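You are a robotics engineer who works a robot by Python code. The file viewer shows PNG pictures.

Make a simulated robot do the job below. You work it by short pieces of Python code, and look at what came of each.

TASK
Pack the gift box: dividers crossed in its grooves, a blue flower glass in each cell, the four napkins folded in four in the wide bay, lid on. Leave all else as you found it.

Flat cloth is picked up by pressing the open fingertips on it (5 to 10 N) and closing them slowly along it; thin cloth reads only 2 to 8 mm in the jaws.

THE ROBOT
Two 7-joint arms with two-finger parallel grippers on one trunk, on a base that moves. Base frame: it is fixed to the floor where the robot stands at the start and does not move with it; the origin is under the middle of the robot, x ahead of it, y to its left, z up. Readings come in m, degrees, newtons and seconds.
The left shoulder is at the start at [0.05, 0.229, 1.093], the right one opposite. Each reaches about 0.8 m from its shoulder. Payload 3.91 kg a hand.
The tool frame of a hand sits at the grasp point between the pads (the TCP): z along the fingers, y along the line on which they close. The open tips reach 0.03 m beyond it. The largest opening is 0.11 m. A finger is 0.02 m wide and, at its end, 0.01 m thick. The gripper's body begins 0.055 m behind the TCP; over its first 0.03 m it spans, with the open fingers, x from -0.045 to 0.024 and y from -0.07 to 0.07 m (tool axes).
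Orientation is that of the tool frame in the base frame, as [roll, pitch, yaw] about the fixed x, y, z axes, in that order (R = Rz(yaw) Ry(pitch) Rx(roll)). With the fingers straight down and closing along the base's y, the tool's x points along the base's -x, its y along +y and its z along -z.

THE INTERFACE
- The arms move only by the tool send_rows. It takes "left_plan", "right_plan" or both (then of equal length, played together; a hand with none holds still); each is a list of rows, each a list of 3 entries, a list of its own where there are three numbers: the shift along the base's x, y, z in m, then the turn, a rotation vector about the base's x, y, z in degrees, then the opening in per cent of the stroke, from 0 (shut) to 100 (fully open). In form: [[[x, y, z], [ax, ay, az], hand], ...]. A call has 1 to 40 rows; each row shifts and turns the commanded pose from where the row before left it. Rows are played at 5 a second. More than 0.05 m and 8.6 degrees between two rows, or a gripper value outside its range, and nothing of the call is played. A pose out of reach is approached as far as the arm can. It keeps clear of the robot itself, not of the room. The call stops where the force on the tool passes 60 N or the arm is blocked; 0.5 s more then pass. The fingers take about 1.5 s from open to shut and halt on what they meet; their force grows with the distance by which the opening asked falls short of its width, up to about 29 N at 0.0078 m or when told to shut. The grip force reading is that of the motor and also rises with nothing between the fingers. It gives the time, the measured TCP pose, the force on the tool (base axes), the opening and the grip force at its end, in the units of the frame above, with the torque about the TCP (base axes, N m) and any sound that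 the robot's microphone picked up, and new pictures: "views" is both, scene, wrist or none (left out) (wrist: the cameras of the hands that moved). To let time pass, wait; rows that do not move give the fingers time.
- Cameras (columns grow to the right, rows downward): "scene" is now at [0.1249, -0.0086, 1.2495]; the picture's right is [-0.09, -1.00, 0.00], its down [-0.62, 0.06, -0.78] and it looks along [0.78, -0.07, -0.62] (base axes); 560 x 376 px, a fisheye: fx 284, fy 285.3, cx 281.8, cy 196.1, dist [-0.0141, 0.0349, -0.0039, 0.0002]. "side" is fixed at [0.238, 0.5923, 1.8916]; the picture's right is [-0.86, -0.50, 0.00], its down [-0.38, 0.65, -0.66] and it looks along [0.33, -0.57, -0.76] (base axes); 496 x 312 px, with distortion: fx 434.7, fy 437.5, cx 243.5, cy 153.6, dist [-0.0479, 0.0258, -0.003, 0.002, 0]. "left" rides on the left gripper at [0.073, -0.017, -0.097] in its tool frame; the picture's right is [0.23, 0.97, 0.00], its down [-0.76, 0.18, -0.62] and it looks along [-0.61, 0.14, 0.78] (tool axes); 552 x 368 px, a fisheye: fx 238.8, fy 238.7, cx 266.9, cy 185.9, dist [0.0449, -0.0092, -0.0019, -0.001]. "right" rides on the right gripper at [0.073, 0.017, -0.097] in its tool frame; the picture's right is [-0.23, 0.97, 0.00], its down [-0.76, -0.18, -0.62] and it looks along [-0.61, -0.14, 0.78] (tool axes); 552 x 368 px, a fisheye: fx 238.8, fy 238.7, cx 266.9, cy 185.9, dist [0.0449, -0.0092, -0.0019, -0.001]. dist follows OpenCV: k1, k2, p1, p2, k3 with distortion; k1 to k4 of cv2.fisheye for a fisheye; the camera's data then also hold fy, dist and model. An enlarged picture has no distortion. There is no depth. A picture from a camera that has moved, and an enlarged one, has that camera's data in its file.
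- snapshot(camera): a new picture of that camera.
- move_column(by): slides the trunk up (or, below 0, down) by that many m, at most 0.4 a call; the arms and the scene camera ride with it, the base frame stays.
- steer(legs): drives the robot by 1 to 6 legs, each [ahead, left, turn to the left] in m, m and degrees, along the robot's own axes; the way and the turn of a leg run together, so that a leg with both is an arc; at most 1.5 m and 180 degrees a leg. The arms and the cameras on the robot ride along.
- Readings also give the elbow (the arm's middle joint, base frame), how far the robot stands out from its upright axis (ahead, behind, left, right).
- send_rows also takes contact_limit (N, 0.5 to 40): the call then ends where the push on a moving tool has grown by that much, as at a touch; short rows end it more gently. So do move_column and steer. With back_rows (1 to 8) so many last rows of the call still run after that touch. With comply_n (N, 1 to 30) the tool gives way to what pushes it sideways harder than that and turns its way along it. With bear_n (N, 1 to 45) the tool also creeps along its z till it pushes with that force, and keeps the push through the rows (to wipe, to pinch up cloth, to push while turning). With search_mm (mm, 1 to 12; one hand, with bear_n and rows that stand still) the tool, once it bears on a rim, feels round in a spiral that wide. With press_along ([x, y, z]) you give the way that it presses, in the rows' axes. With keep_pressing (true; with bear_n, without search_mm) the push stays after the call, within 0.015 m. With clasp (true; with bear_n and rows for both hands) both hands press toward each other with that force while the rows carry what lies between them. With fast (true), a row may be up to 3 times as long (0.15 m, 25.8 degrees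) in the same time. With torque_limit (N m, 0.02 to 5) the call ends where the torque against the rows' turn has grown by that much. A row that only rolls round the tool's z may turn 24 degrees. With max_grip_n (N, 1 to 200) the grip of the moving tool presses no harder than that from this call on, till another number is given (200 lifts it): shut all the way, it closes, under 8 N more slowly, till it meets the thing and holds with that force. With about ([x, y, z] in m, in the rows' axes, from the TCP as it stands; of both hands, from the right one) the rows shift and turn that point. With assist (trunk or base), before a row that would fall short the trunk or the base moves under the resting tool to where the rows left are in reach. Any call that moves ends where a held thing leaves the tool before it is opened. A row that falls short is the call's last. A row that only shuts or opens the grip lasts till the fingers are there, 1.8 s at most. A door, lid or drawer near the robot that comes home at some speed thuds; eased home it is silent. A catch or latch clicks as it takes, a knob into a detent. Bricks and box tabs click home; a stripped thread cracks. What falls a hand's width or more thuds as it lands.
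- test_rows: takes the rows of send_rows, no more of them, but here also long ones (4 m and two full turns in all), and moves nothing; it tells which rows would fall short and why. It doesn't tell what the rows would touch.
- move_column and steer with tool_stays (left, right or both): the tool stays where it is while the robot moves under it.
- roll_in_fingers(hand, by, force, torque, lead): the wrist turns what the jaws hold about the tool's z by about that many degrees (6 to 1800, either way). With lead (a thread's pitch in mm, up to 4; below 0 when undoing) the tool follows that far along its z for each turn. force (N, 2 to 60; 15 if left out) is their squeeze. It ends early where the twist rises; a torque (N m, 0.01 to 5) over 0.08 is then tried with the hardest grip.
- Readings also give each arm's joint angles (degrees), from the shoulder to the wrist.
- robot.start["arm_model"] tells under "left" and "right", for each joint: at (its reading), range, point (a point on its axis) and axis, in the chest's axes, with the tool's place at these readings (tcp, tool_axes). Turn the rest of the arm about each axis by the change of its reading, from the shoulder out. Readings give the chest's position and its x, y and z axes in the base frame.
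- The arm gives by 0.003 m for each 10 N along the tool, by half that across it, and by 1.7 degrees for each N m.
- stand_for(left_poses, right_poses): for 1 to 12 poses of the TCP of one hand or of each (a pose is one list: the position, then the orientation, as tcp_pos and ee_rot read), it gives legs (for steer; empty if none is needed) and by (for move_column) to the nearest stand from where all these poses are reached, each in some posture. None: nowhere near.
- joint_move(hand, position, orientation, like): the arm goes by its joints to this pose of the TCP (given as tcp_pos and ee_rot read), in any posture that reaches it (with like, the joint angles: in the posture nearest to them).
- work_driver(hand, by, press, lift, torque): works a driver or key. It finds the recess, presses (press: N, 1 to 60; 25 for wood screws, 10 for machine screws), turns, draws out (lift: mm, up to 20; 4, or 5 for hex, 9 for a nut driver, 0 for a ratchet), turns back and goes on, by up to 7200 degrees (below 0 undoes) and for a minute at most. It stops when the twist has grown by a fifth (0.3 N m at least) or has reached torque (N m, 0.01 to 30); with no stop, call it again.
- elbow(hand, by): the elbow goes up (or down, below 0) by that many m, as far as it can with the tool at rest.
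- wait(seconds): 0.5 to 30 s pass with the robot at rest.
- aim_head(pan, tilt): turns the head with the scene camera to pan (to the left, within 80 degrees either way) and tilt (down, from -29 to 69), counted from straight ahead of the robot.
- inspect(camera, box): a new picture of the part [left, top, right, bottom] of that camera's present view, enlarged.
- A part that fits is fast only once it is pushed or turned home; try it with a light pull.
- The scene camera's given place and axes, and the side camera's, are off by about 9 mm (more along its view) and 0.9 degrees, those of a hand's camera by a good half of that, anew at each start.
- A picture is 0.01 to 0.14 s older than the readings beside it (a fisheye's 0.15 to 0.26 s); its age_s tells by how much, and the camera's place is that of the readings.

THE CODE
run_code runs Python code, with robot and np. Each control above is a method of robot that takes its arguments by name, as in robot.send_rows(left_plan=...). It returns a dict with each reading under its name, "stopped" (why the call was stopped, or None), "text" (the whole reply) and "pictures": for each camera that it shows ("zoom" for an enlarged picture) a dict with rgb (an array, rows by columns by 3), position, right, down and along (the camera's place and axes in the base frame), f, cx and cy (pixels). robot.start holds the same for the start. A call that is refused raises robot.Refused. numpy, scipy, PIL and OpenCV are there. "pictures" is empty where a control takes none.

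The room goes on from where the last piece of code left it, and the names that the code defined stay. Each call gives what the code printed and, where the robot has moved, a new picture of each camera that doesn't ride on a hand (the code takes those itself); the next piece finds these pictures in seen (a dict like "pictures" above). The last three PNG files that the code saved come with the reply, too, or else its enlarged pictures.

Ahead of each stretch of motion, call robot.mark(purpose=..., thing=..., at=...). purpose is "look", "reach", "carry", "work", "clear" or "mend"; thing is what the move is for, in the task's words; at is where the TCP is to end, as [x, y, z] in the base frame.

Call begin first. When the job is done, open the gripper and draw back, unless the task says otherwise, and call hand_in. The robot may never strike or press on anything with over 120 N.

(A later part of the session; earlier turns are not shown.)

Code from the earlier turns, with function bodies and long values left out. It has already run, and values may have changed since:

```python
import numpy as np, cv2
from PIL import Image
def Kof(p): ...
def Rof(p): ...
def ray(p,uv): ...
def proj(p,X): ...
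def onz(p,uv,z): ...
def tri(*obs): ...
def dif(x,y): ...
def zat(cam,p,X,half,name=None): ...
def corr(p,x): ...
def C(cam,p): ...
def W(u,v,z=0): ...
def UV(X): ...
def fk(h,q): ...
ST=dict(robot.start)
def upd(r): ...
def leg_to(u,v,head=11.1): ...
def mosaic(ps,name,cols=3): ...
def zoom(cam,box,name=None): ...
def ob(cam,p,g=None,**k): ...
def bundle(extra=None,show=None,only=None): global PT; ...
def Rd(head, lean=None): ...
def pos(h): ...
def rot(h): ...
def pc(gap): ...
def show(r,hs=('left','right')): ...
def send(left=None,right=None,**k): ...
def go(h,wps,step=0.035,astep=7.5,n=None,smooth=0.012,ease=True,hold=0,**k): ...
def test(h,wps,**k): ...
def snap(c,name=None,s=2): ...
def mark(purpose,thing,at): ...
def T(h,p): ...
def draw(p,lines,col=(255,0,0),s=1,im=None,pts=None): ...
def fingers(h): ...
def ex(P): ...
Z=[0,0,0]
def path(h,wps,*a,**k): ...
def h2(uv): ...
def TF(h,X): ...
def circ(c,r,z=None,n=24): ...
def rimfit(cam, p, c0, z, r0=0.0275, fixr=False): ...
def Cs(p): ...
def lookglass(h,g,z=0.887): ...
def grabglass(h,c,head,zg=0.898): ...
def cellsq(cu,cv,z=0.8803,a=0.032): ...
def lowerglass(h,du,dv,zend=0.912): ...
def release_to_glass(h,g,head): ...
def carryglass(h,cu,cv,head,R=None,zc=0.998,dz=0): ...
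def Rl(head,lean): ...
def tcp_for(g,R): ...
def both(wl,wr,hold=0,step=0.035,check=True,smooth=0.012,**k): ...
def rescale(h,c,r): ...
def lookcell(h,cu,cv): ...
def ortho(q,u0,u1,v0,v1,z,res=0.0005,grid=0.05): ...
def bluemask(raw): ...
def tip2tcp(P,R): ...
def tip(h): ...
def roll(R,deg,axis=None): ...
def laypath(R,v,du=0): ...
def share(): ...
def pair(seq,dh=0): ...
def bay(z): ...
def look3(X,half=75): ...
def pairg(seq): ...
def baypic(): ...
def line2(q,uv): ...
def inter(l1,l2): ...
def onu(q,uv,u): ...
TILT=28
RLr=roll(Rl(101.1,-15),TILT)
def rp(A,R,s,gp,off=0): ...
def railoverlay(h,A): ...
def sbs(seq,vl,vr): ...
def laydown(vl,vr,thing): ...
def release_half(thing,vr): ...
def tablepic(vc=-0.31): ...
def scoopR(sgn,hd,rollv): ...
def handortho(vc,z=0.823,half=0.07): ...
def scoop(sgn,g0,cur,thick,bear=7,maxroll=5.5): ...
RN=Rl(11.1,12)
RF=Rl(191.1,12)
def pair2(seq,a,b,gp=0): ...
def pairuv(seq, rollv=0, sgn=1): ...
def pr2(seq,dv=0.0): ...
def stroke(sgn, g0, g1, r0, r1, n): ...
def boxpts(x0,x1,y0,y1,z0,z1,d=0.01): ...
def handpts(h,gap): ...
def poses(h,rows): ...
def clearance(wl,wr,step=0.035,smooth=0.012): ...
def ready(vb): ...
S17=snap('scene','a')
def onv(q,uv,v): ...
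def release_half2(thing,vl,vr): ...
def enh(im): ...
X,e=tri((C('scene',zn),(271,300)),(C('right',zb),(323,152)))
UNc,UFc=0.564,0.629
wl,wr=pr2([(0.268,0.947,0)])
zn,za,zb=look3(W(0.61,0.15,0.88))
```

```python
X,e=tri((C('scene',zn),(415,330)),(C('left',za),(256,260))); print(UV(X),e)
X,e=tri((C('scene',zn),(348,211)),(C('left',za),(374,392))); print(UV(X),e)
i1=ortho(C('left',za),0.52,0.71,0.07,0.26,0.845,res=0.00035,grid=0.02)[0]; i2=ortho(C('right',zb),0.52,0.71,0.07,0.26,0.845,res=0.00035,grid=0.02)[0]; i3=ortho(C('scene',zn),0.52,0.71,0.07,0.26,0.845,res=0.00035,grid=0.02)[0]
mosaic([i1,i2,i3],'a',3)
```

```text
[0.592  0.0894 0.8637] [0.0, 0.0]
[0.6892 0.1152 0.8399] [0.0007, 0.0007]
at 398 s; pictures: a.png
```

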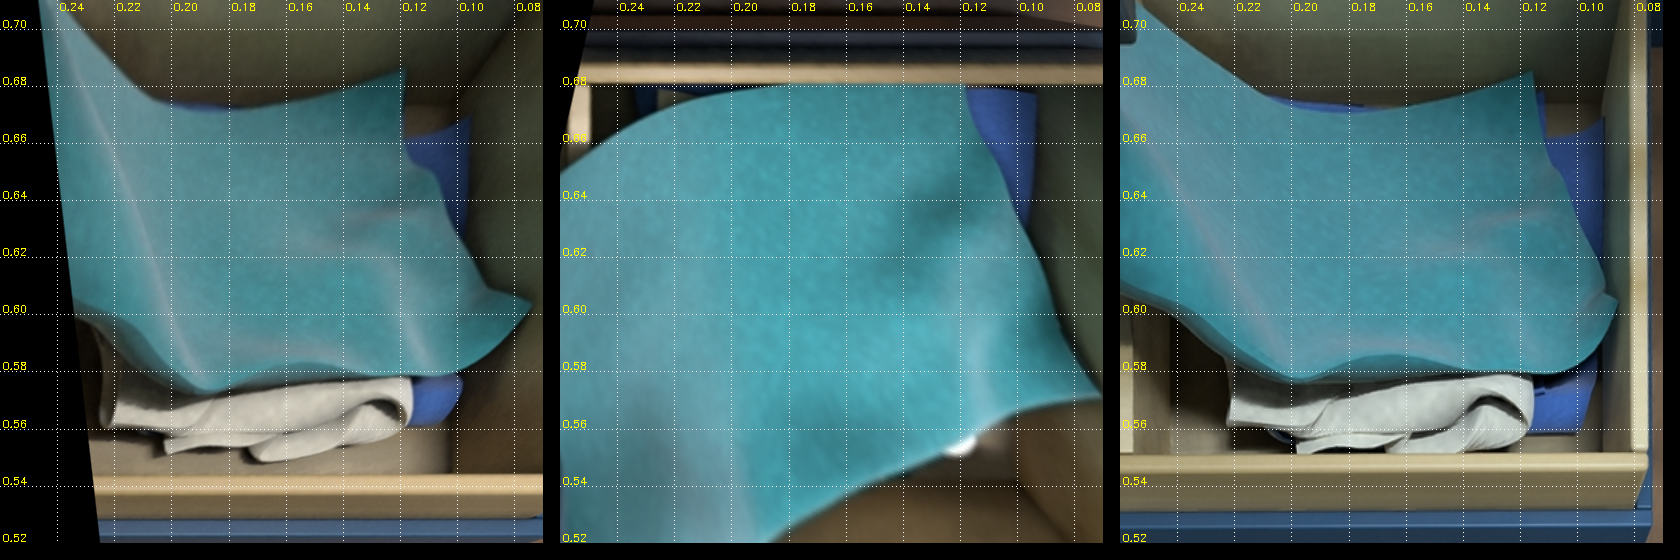

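```python
mark('work','teal napkin',tip2tcp(W(0.556,0.283,0.945),RN))
both([(tip2tcp(W(0.554,0.282,0.946),RN),RN,0)],[(tip2tcp(W(0.617,0.266,0.944),RF),RF,0)],step=0.006,hold=3)
zn,za,zb=look3(W(0.61,0.15,0.87))
def bayortho(z):
    i1=ortho(C('left',za),0.52,0.71,0.07,0.26,z,res=0.00035,grid=0.02)[0]; i2=ortho(C('right',zb),0.52,0.71,0.07,0.26,z,res=0.00035,grid=0.02)[0]; i3=ortho(C('scene',zn),0.52,0.71,0.07,0.26,z,res=0.00035,grid=0.02)[0]
    mosaic([zn,za,zb,i3,i1,i2],'a',3)
bayortho(0.85)
```

```text
every row is in reach
t 399.0 stopped: None
left [0.4833 0.3823 0.9762] [0.5479 0.2821] [179.8, 11.7, -169.0] F [1.1, 0.1, 0.2] T [-0.08, 0.05, 0.0] gap 0.0016 29.0 q [121.4, 41.6, -106.9, 133.8, -81.7, 77.6, -91.2]
right [0.5602 0.3813 0.9732] [0.6231 0.2663] [179.8, 12.0, 10.9] F [0.8, 0.8, -1.1] T [-0.07, 0.2, 0.01] gap 0.0041 29.0 q [105.2, -7.5, -98.9, 67.2, -60.4, 89.8, 72.8]
  > left_mean force: [1.05, 0.21, 0.09]
  > right_mean force: [0.64, 0.71, -1.15]
  > left joints allow a turn about the tool's z of: [80.0, -150.0]
  > right joints allow a turn about the tool's z of: [120.0, -250.0]
at 399 s; pictures: scene, side, a.png
```

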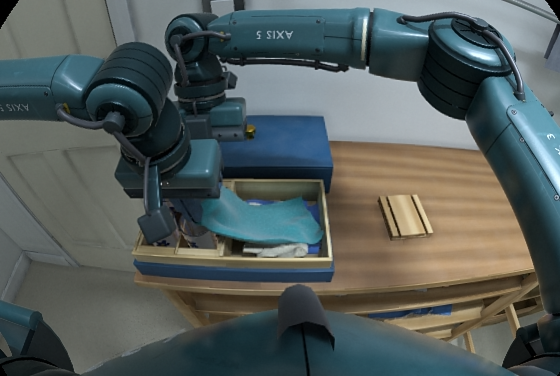

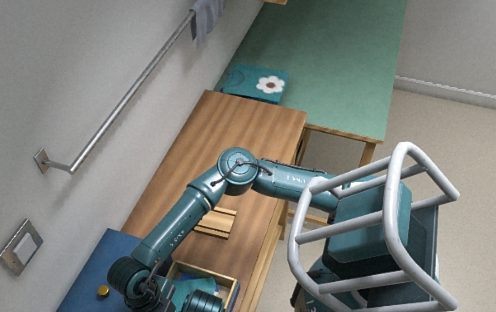

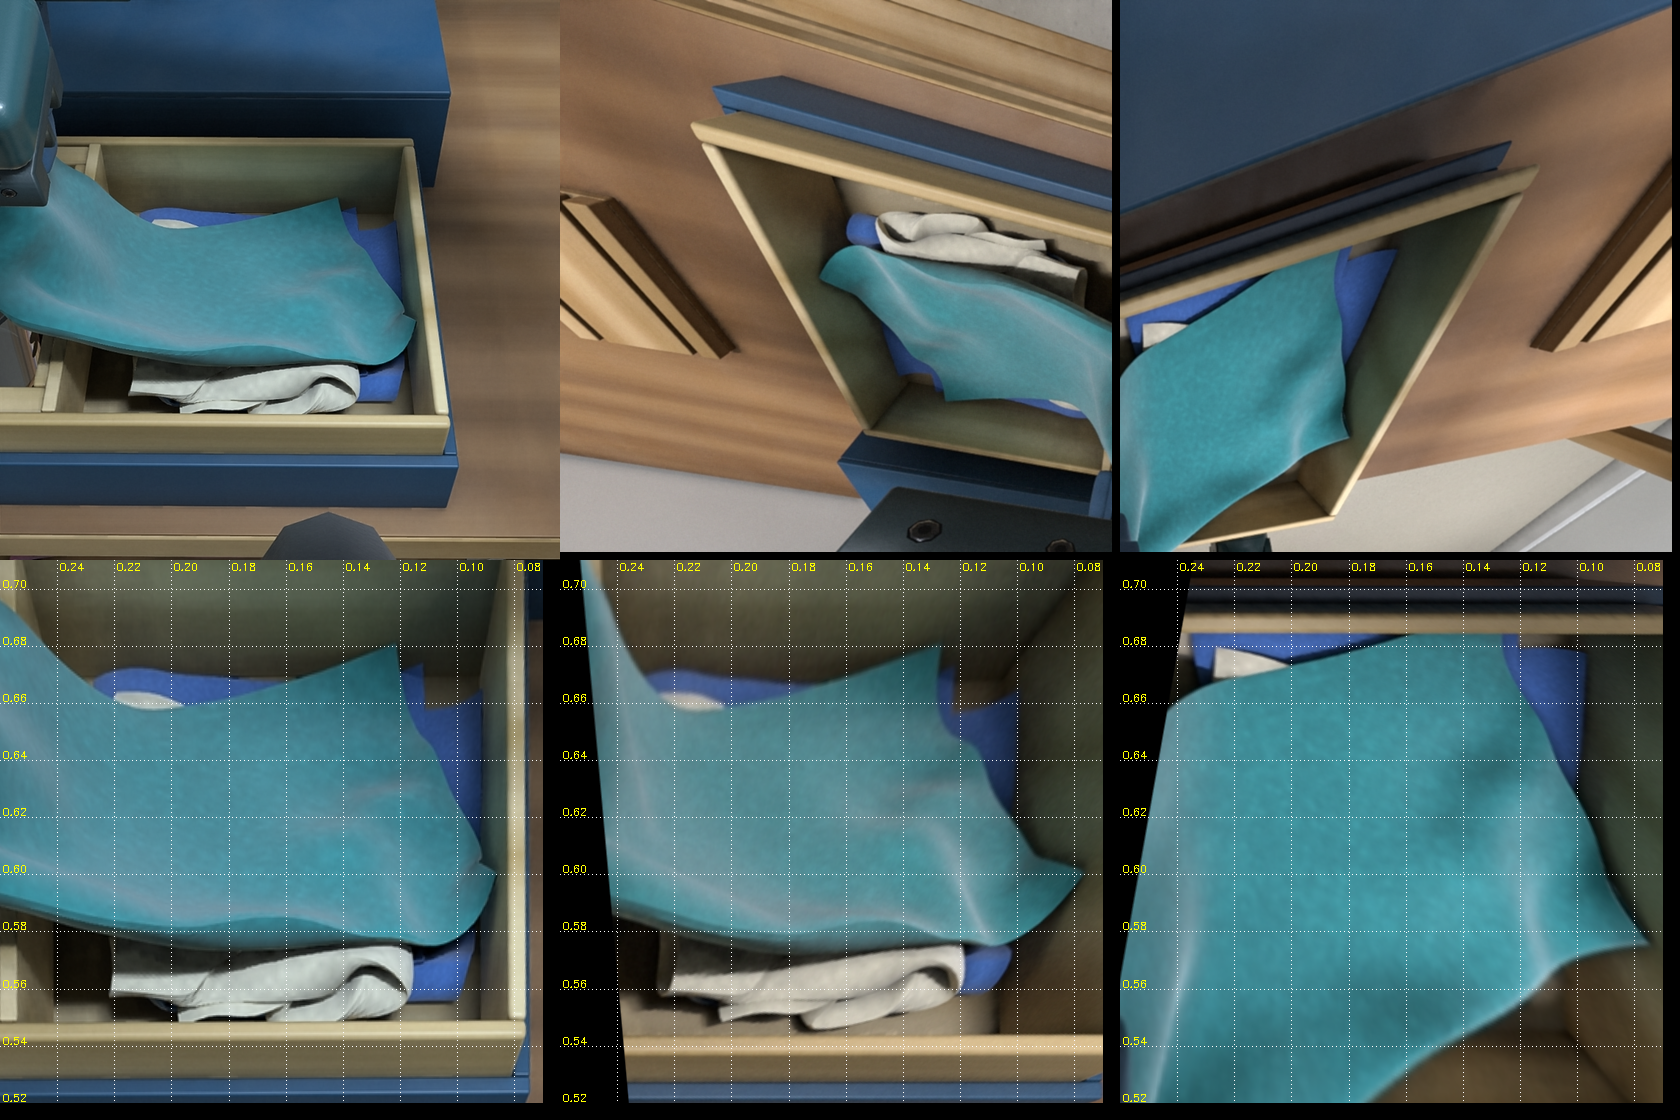

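```python
def pr3(seq):
    return [(tip2tcp(W(un,vn,z),RN),RN,pc(g)) for un,vn,uf,vf,z,g in seq],[(tip2tcp(W(uf,vf,z),RF),RF,pc(g)) for un,vn,uf,vf,z,g in seq]
mark('work','teal napkin',tip2tcp(W(0.583,0.122,0.854),RN))
wl,wr=pr3([(0.558,0.252,0.621,0.252,0.947,0),(0.562,0.222,0.624,0.232,0.944,0),(0.570,0.180,0.632,0.194,0.917,0),(0.578,0.145,0.640,0.162,0.884,0),(0.583,0.123,0.644,0.140,0.855,0)])
clearance(wl,wr,0.014,0.004)
both(wl,wr,step=0.014,hold=2,smooth=0.004)
zn,za,zb=look3(W(0.61,0.165,0.86))
```

```text
rows 17 clearance [0.011 0.012 0.012 0.012 0.014 0.015 0.014 0.014 0.014 0.013 0.012 0.012
 0.011 0.011 0.01  0.009 0.009]
every row is in reach
t 402.9 stopped: None
left [0.5419 0.232  0.8844] [0.5764 0.1233] [179.7, 12.2, -168.6] F [0.9, 1.0, 1.1] T [-0.07, 0.07, -0.01] gap 0.0016 28.5 q [107.8, 6.3, -110.8, 110.7, -91.8, 69.4, -76.3]
right [0.6106 0.2621 0.8839] [0.6496 0.1396] [179.8, 12.0, 11.0] F [0.8, 0.4, -1.1] T [-0.13, 0.21, 0.03] gap 0.0041 29.2 q [99.0, 13.0, -107.2, 84.4, -68.2, 80.7, 66.9]
  > left_mean force: [0.88, 0.93, 0.84]
  > right_mean force: [0.86, 0.24, -1.21]
  > left joints allow a turn about the tool's z of: [90.0, -170.0]
  > right joints allow a turn about the tool's z of: [130.0, -240.0]
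at 403 s; pictures: scene, side, a.png
```

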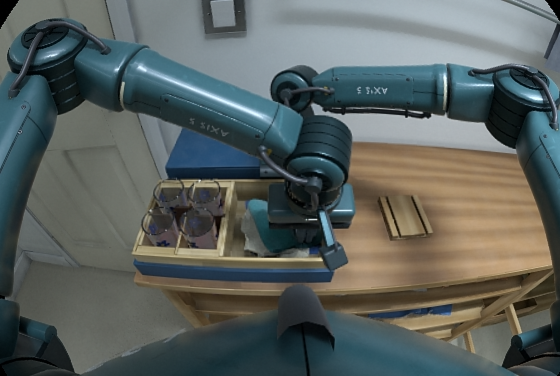

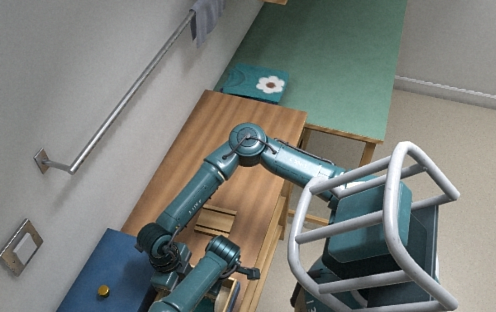

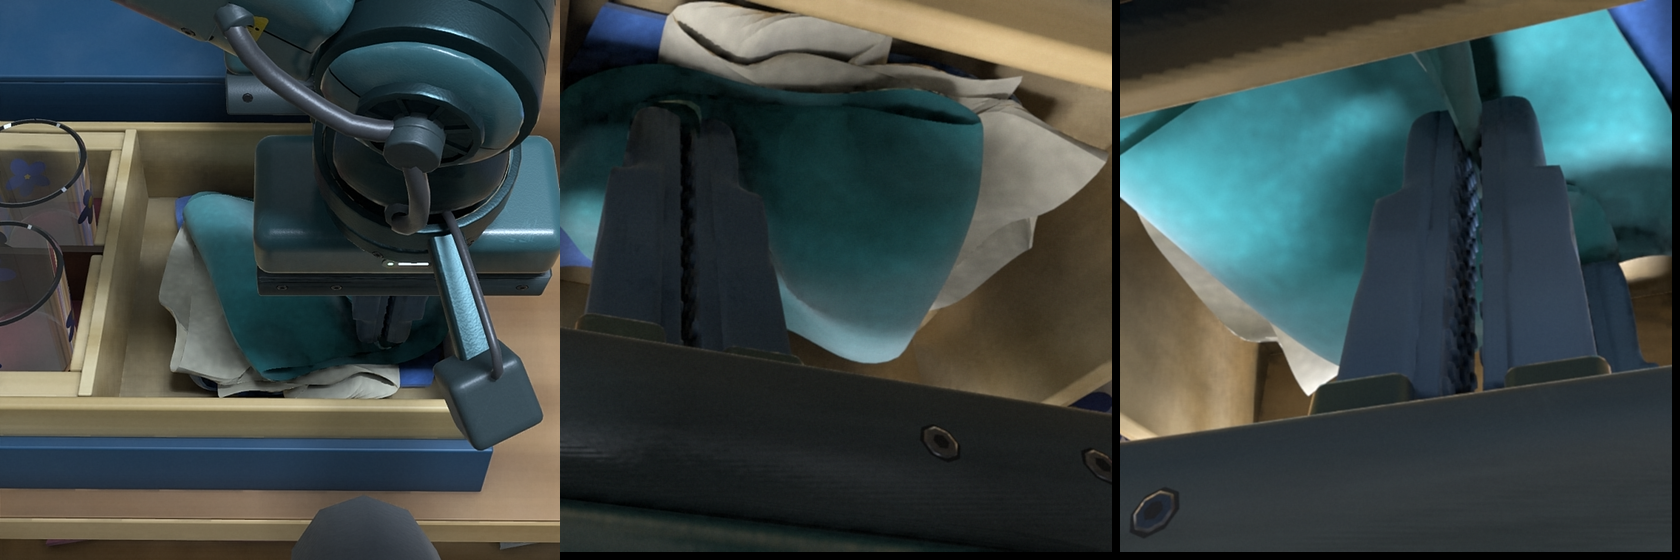

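```python
mark('clear','teal napkin',tip2tcp(W(0.575,0.15,0.98),RN))
wl,wr=pr3([(0.583,0.1225,0.644,0.133,0.853,0.014),(0.583,0.1215,0.644,0.126,0.854,0.022)])
both(wl,wr,step=0.004,hold=2,check=False,smooth=0.001)
wl,wr=pr3([(0.583,0.122,0.644,0.125,0.885,0.024),(0.578,0.13,0.644,0.13,0.93,0.028),(0.57,0.17,0.644,0.16,0.985,0.03)])
both(wl,wr,step=0.02,hold=2,smooth=0.004)
zn,za,zb=look3(W(0.61,0.165,0.85),60); bayortho(0.85)
```

```text
t 404.8 stopped: None
left [0.5429 0.2293 0.8829] [0.5769 0.1205] [-179.7, 12.2, -168.8] F [0.5, 0.4, 0.1] T [-0.06, 0.08, -0.02] gap 0.0217 0.1 q [107.5, 6.2, -110.8, 110.5, -92.2, 69.0, -76.5]
right [0.6142 0.249  0.8838] [0.6506 0.1261] [-179.8, 11.9, 11.4] F [1.3, 0.4, -1.2] T [-0.06, 0.19, 0.02] gap 0.0226 0.1 q [99.2, 15.4, -107.3, 86.1, -68.6, 80.5, 65.8]
  > left_mean force: [0.48, 0.46, 0.16]
  > right_mean force: [1.43, 0.52, -1.24]
  > left joints allow a turn about the tool's z of: [90.0, -150.0]
  > right joints allow a turn about the tool's z of: [130.0, -180.0]
every row is in reach
t 407.1 stopped: None
left [0.5198 0.2755 1.0142] [0.5631 0.1703] [179.9, 11.7, -169.1] F [0.6, 0.2, 0.0] T [-0.03, 0.08, -0.01] gap 0.029 0.0 q [120.5, 19.5, -98.4, 116.8, -75.0, 80.5, -85.7]
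right [0.6071 0.2822 1.0142] [0.6501 0.16  ] [179.7, 12.0, 10.8] F [1.3, 0.5, -1.3] T [-0.09, 0.19, 0.03] gap 0.0285 0.2 q [109.9, 9.8, -98.8, 78.1, -58.8, 93.9, 67.5]
  > left_mean force: [0.45, 0.38, 0.04]
  > right_mean force: [1.36, 0.56, -1.1]
  > left joints allow a turn about the tool's z of: [90.0, -300.0]
  > right joints allow a turn about the tool's z of: [130.0, -240.0]
at 407 s; pictures: scene, side, a.png
```

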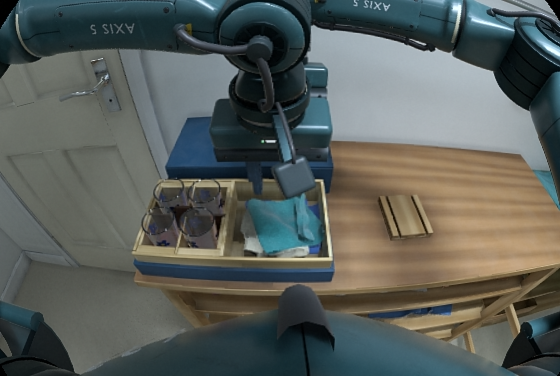

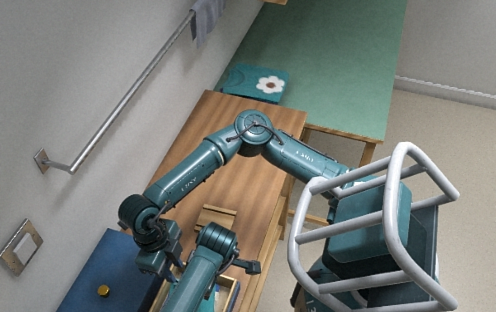

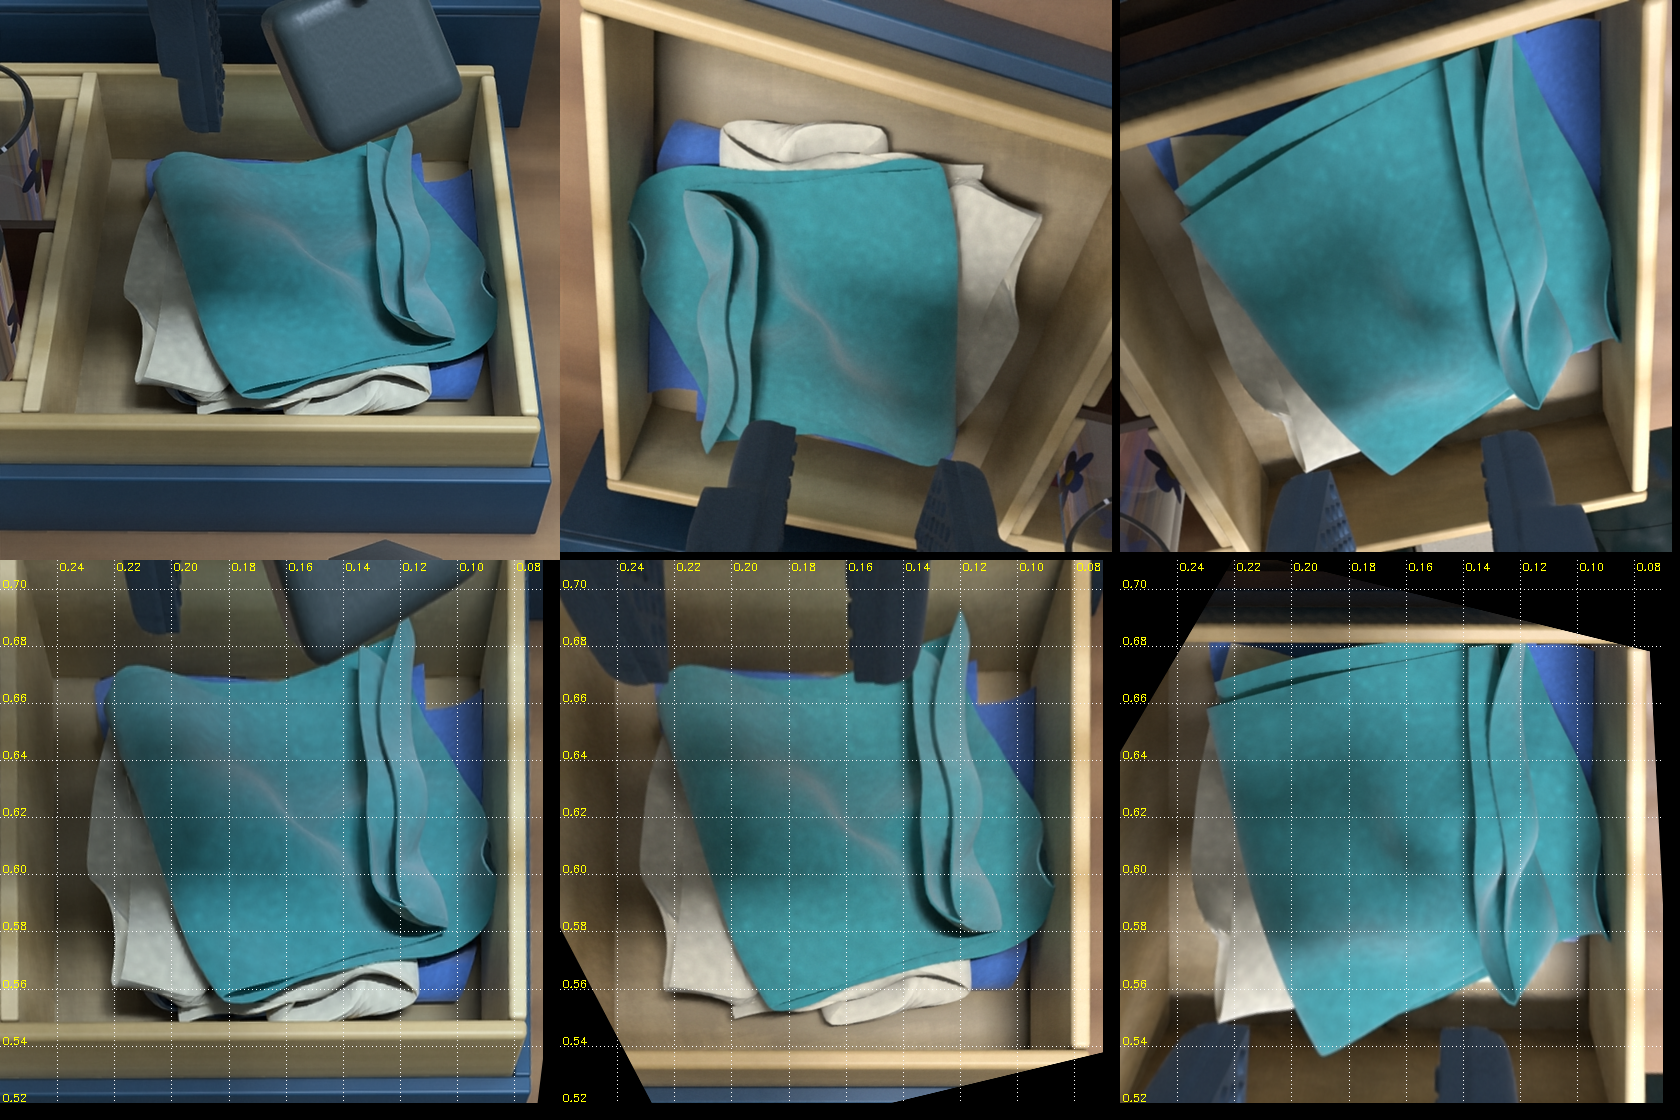

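```python
Rn,Rf=scoopR(-1,11.1,3.0); g=pc(0.005)
mark('work','teal napkin',tip2tcp(W(0.588,0.135,0.845),Rn))
wl=[(tip2tcp(W(0.586,0.156,0.90),Rn),Rn,g),(tip2tcp(W(0.588,0.155,0.852),Rn),Rn,g)]
wr=[(tip2tcp(W(0.652,0.162,0.90),Rf),Rf,g),(tip2tcp(W(0.653,0.161,0.851),Rf),Rf,g)]
both(wl,wr,step=0.025,hold=0)
rows=[[Z,Z,g]]*3+stroke(-1,0.005,0.045,-3,-2,7)+[[Z,Z,pc(0.045)]]
send(left=rows,right=rows,bear_n=4)
print(tip('left'),tip('right'))
mark('clear','teal napkin',tip2tcp(W(0.575,0.17,0.98),RN))
a,b=tip('left'),tip('right')
wl,wr=pr3([(a[0],a[1]+0.002,b[0],b[1]+0.002,0.875,0.045),(0.582,0.145,0.648,0.145,0.93,0.04),(0.57,0.18,0.648,0.15,0.99,0.04)])
both(wl,wr,step=0.02,hold=2,smooth=0.004)
zn,za,zb=look3(W(0.61,0.165,0.85),60); bayortho(0.85)
```

```text
every row is in reach
t 409.2 stopped: None
left [0.5422 0.2657 0.8815] [0.5832 0.1563] [-176.9, 12.0, -168.4] F [0.5, 0.3, 0.1] T [-0.06, 0.06, -0.02] gap 0.004 0.0 q [107.4, 14.8, -112.1, 116.1, -95.1, 66.1, -78.4]
right [0.6157 0.2863 0.8797] [0.6593 0.1624] [177.2, 12.2, 10.7] F [1.4, 0.5, -1.0] T [-0.08, 0.2, 0.02] gap 0.0057 0.0 q [98.5, 6.5, -108.1, 76.9, -67.2, 82.8, 65.8]
  > left joints allow a turn about the tool's z of: [90.0, -250.0]
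  > right joints allow a turn about the tool's z of: [130.0, -240.0]
t 411.6 stopped: None
left [0.5473 0.2457 0.8718] [0.5844 0.1357] [-178.1, 12.0, -168.7] F [0.3, 1.3, 1.5] T [-0.04, 0.08, -0.02] gap 0.0453 0.1 q [105.8, 9.9, -112.0, 112.0, -95.1, 66.9, -77.8]
right [0.6178 0.266  0.8693] [0.6575 0.1421] [178.4, 12.1, 10.8] F [1.8, 1.8, 3.1] T [0.12, 0.26, 0.0] gap 0.0453 0.8 q [97.9, 10.8, -108.8, 80.9, -68.5, 80.6, 65.5]
  > left joints allow a turn about the tool's z of: [90.0, -150.0]
  > right joints allow a turn about the tool's z of: [130.0, -240.0]
[0.5906 0.1348 0.8425] [0.6512 0.1413 0.84  ]
every row is in reach
t 414.1 stopped: None
left [0.5188 0.2849 1.0181] [0.5639 0.1797] [-179.9, 12.0, -168.5] F [0.5, 0.1, -0.1] T [-0.01, 0.07, -0.01] gap 0.0394 0.1 q [120.7, 21.4, -98.2, 117.9, -75.0, 80.9, -85.8]
right [0.6126 0.2724 1.0174] [0.6536 0.1494] [179.7, 12.0, 11.0] F [1.7, 0.9, -1.4] T [-0.12, 0.26, 0.04] gap 0.039 0.0 q [110.3, 11.3, -99.2, 78.6, -58.6, 94.3, 66.2]
  > left_mean force: [0.29, 0.5, 0.13]
  > right_mean force: [1.58, 0.65, -1.2]
  > left joints allow a turn about the tool's z of: [90.0, -300.0]
  > right joints allow a turn about the tool's z of: [130.0, -240.0]
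at 414 s; pictures: scene, side, a.png
```

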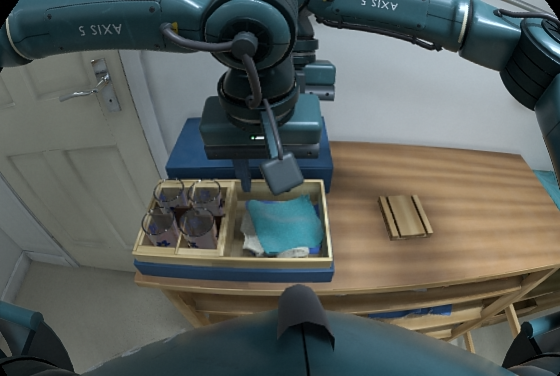

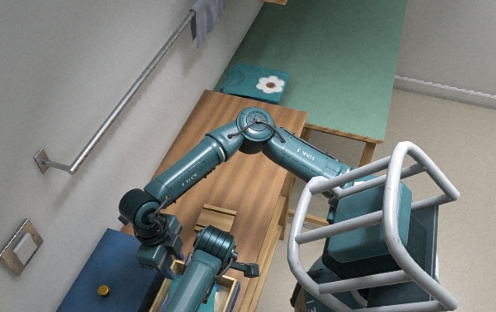

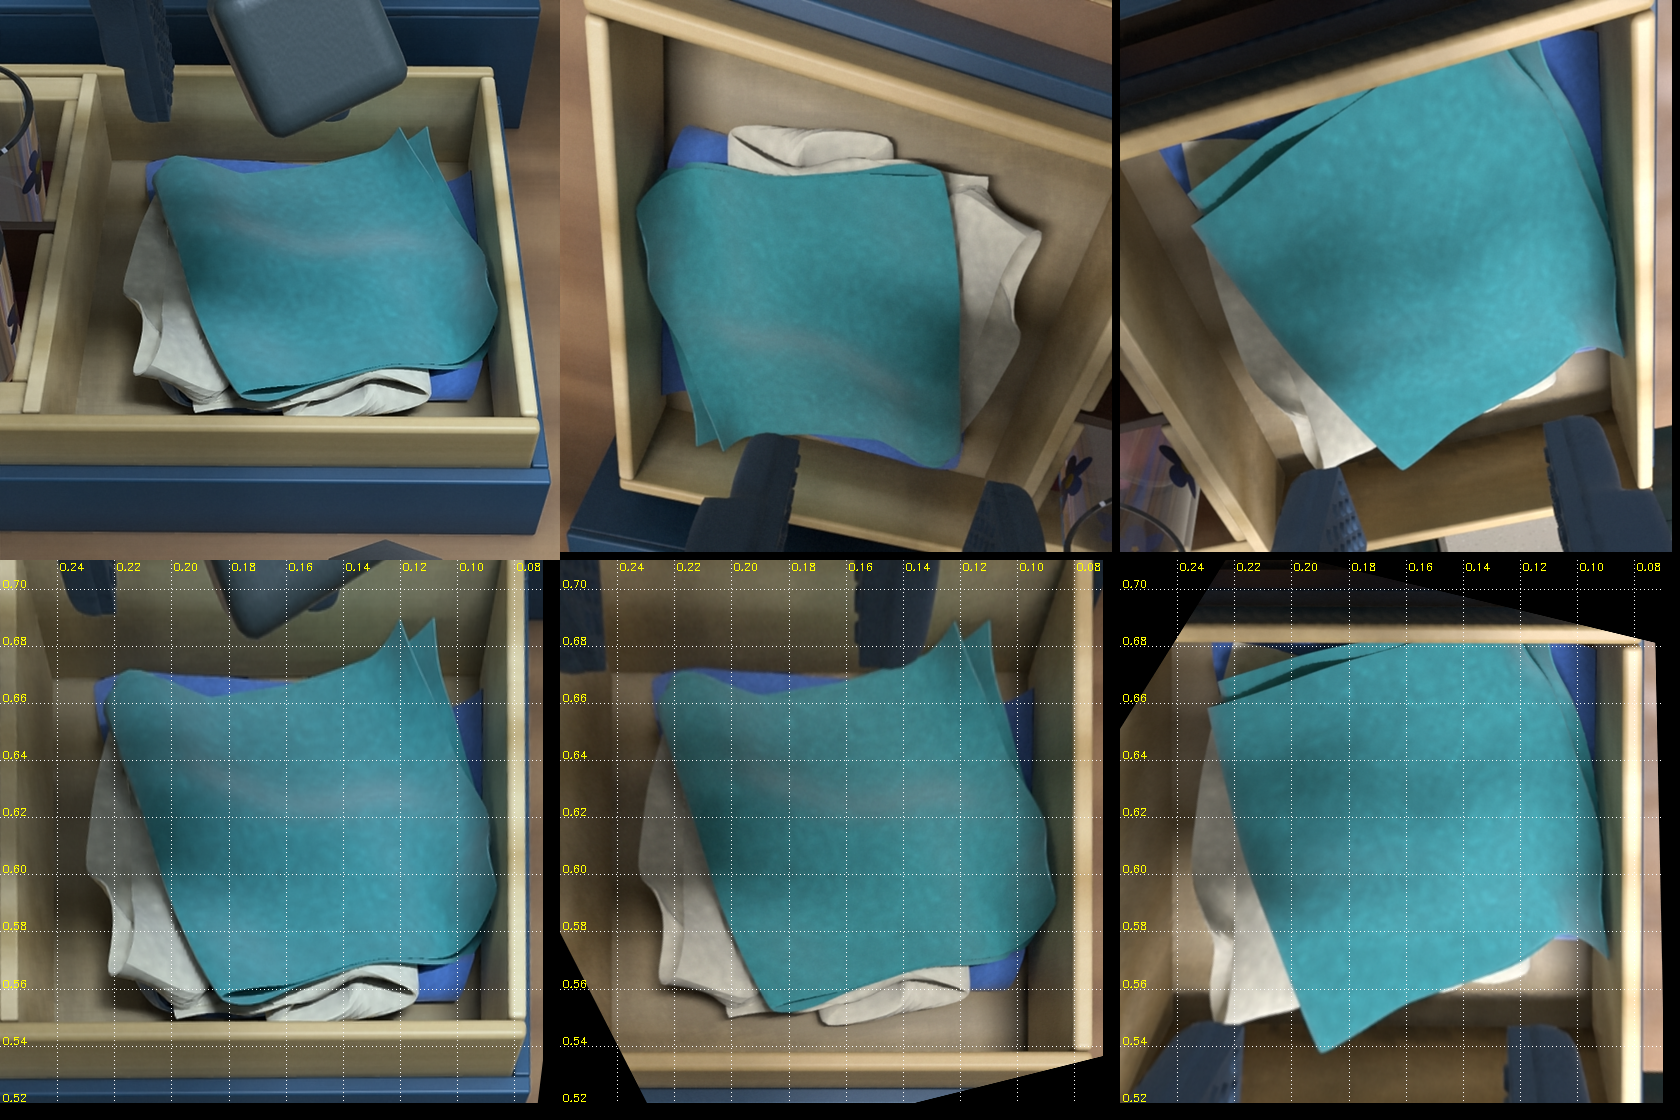

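```python
q=C('scene',S17)
im=cv2.resize(S17['rgb'][0:230,420:560],None,fx=5,fy=5,interpolation=cv2.INTER_CUBIC); Image.fromarray(im).save('a.png')
p0=onu(q,(476,149),0.905); print('shelf at wall',p0)
for uv in [(500,161),(530,176),(552,186)]: print(onv(q,uv,p0[1]), UV(onz(q,[uv],p0[2])))
print('grey right',onu(q,(481,122),0.823),'rail end',onu(q,(493,125),0.833), 'bracket',onu(q,(472,112),0.90))
for uv in [(531,103),(543,174)]: print('poster',[onu(q,uv,u_) for u_ in (0.9,0.85,0.8)])
```

```text
shelf at wall [ 0.905  -0.7343  1.1848]
[ 0.8127 -0.7343  1.1815] [ 0.7976 -0.7199  1.1848]
[ 0.719  -0.7343  1.1797] [ 0.7009 -0.7127  1.1848]
[ 0.6619 -0.7343  1.1812] [ 0.6508 -0.7186  1.1848]
grey right [ 0.823  -0.6712  1.2553] rail end [ 0.833  -0.7141  1.2523] bracket [ 0.9    -0.7027  1.2698]
poster [array([ 0.9   , -0.8995,  1.319 ]), array([ 0.85  , -0.8442,  1.3161]), array([ 0.8   , -0.7889,  1.3133])]
poster [array([ 0.9   , -1.0092,  1.1364]), array([ 0.85  , -0.9441,  1.1499]), array([ 0.8   , -0.8789,  1.1634])]
at 414 s; pictures: a.png
```

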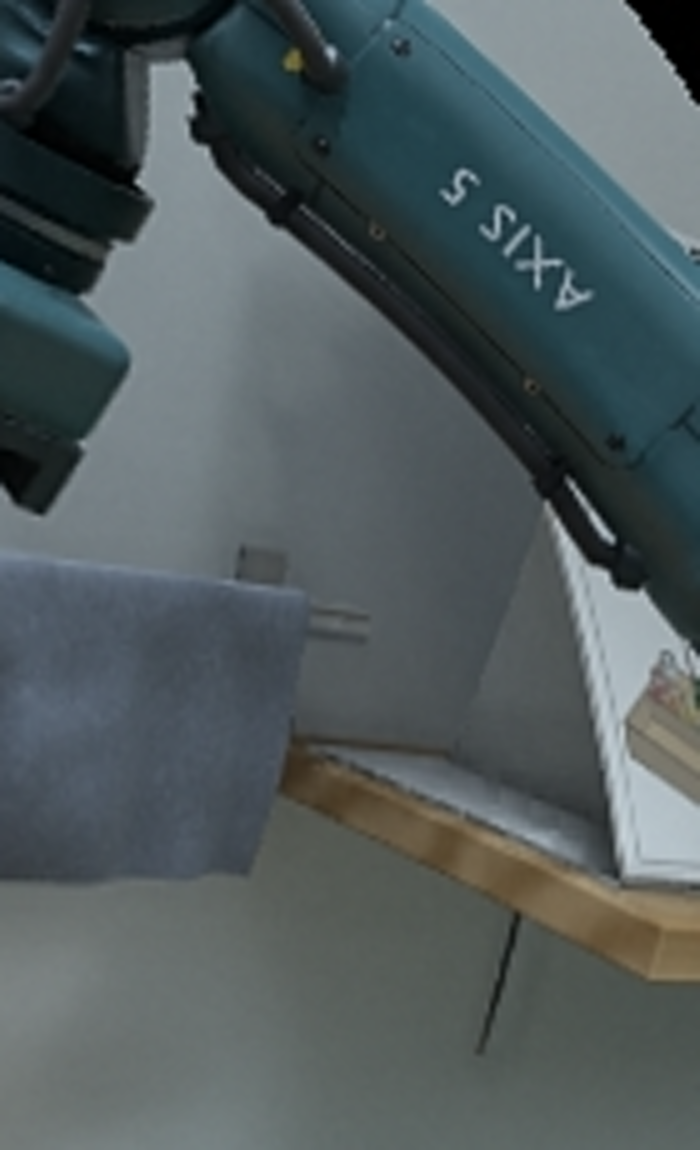

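```python
mark('reach','grey napkin',tip2tcp(W(0.83,-0.46,1.25),RLr))
r=upd(robot.move_column(by=0.13)); show(r); print(ST['chest position'])
vb=UV(np.r_[ST['robot x, y, heading'][:2],0])[1]
RLg=roll(Rl(101.1,-22),TILT); RRg=roll(Rl(-78.9,-2),TILT)
wl=[(tip2tcp(W(0.56,vb+0.115,1.13),RN),RN),(tip2tcp(W(0.64,vb+0.10,1.19),roll(Rl(80,-12),20)),roll(Rl(80,-12),20)),(tip2tcp(W(0.73,vb+0.0,1.25),RLg),RLg,pc(0.042))]
wr=[(tip2tcp(W(0.66,vb-0.09,1.13),RF),RF),(tip2tcp(W(0.68,vb-0.21,1.19),roll(Rl(255,0),18)),roll(Rl(255,0),18)),(tip2tcp(W(0.73,vb-0.22,1.25),RRg),RRg,pc(0.042))]
d=clearance(wl,wr); assert min(d)>0.012
both(wl,wr)
print(UV(np.array(ST['right_elbow'])))
r=upd(robot.steer(legs=[leg_to(0.22,-0.355)])); show(r); print(ST['robot x, y, heading'],UV(np.r_[ST['robot x, y, heading'][:2],0]),UV(np.array(ST['right_elbow'])))
r=upd(robot.aim_head(pan=-20,tilt=30)); S18=snap('scene','a'); La=snap('left'); Ra=snap('right'); zs=zoom('side',[150,0,310,100])
mosaic([La,Ra,zs],'b',3)
```

```text
t 416.3 stopped: None
left [0.5188 0.2853 1.147 ] [0.564  0.1801] [-179.9, 12.0, -168.5] F [0.7, 0.7, -0.1] T [-0.09, 0.1, -0.02] gap 0.0394 0.0 q [120.8, 21.3, -98.4, 118.0, -75.1, 80.6, -85.7]
right [0.6126 0.2724 1.1462] [0.6536 0.1494] [179.7, 12.0, 11.0] F [1.4, 0.7, -1.2] T [-0.1, 0.21, 0.03] gap 0.039 0.0 q [110.7, 11.3, -99.9, 78.7, -58.1, 93.8, 66.0]
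[0.1787, 0.1907, 1.2267]
rows 19 clearance [0.029 0.035 0.047 0.077 0.092 0.108 0.12  0.126 0.127 0.138 0.131 0.131
 0.142 0.118 0.091 0.071 0.061 0.054 0.047]
every row is in reach
t 420.6 stopped: None
left [0.6716 0.3004 1.2761] [0.7169 0.1655] [-150.1, -19.1, -89.8] F [0.4, 0.5, -0.1] T [-0.07, 0.05, -0.05] gap 0.0423 0.1 q [125.4, 25.8, -98.6, 92.5, -73.7, 64.4, -27.2]
right [0.7151 0.0737 1.2781] [ 0.7159 -0.0654] [152.2, -1.5, 102.3] F [-1.0, -0.4, -0.8] T [0.06, -0.19, 0.0] gap 0.0421 0.0 q [121.1, 48.3, -89.9, 99.2, -86.3, 90.8, -39.1]
  > left joints allow a turn about the tool's z of: [140.0, -230.0]
  > right joints allow a turn about the tool's z of: [210.0, -130.0]
[ 0.4532 -0.2929  1.3399]
t 429.4 stopped: stopped in leg 1: the robot was blocked (the scanner: something stands in the base's way); the commanded pose is now the measured one
left [ 0.7748 -0.1957  1.276 ] [ 0.7226 -0.3412] [-150.0, -19.1, -90.5] F [0.5, 0.5, -0.1] T [-0.06, 0.06, -0.06] gap 0.0423 0.0 q [125.4, 25.9, -98.6, 92.6, -73.8, 64.4, -27.3]
right [ 0.8158 -0.4237  1.2778] [ 0.719  -0.5728] [152.2, -1.5, 101.6] F [-1.3, -0.7, -0.5] T [0.09, -0.21, 0.04] gap 0.0421 0.1 q [121.1, 48.3, -89.9, 99.3, -86.3, 90.8, -39.0]
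  > stops so far: 1
[0.2818, -0.3002, 10.9] [ 0.2187 -0.3488  0.    ] [ 0.454  -0.7973  1.3399]
at 431 s; pictures: scene, side, a.png, b.png
```

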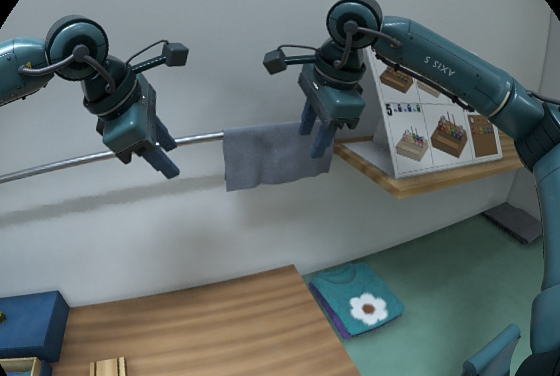

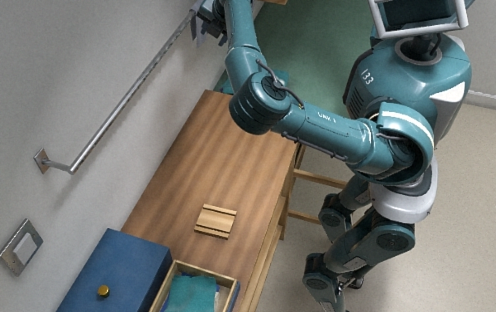

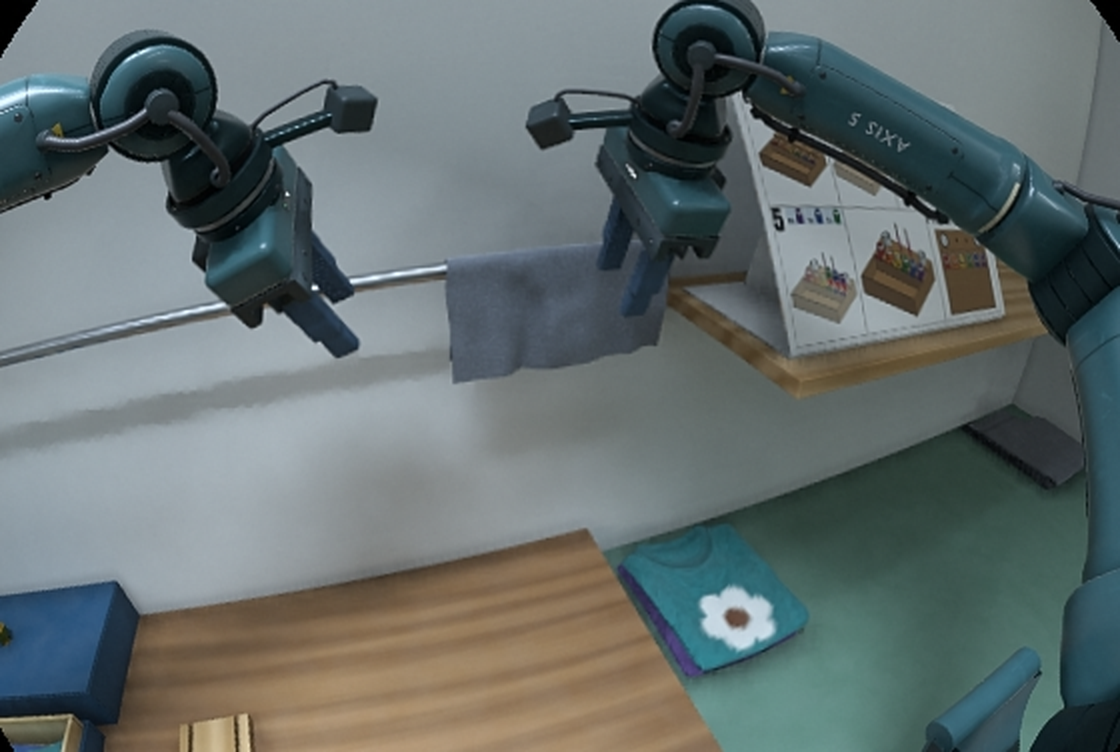

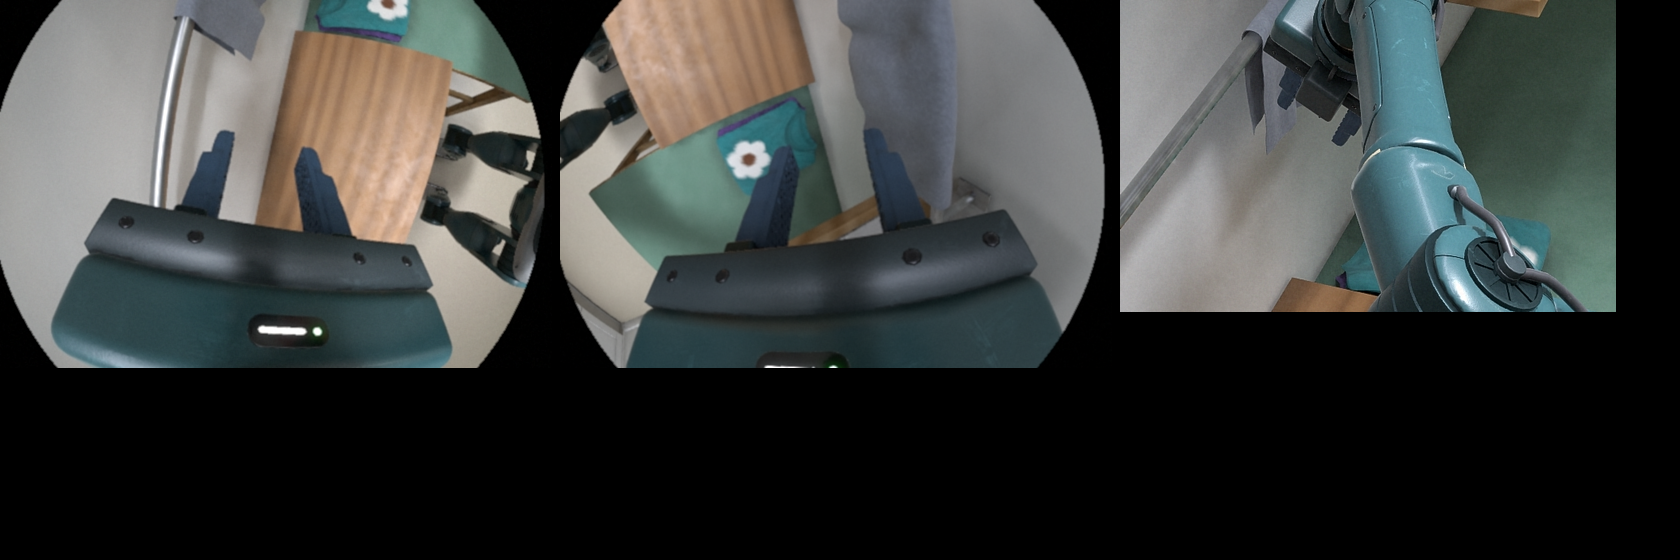

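```python
qa,qb=C('scene',S17),C('scene',S18)
for nm,u1,u2 in [('sign front-left bottom',(544,177),(395,177.5)),('shelf corner',(551,186),(399,189)),('sign back bottom',(511,151),(373,139))]:
    X,e=tri((qa,u1),(qb,u2)); print(nm,UV(X),e)
Xs=UV(tri((qa,(544,177)),(qb,(395,177.5)))[0])
print('sign edge higher', onv(qb,(367,50),Xs[1]), onv(qb,(380,110),Xs[1]), onv(qa,(531,103),Xs[1]))
z1=zoom('left',[145,0,225,80]); z2_=zoom('right',[345,165,425,245]); z3=zoom('scene',[200,110,250,160]); z4=zoom('scene',[300,110,350,160]); z5=zoom('scene',[215,110,345,200]); z6=zoom('side',[180,0,230,60])
mosaic([z1,z2_,z3,z4,z5,z6],'a',3)
```

```text
sign front-left bottom [ 0.6791 -0.7274  1.1906] [0.0005, 0.0005]
shelf corner [ 0.647  -0.7109  1.1858] [0.0003, 0.0003]
sign back bottom [ 0.8636 -0.8139  1.1966] [0.0004, 0.0004]
sign edge higher [ 0.8033 -0.7274  1.4101] [ 0.7477 -0.7274  1.2997] [ 0.7445 -0.7274  1.3102]
at 431 s; pictures: a.png
```

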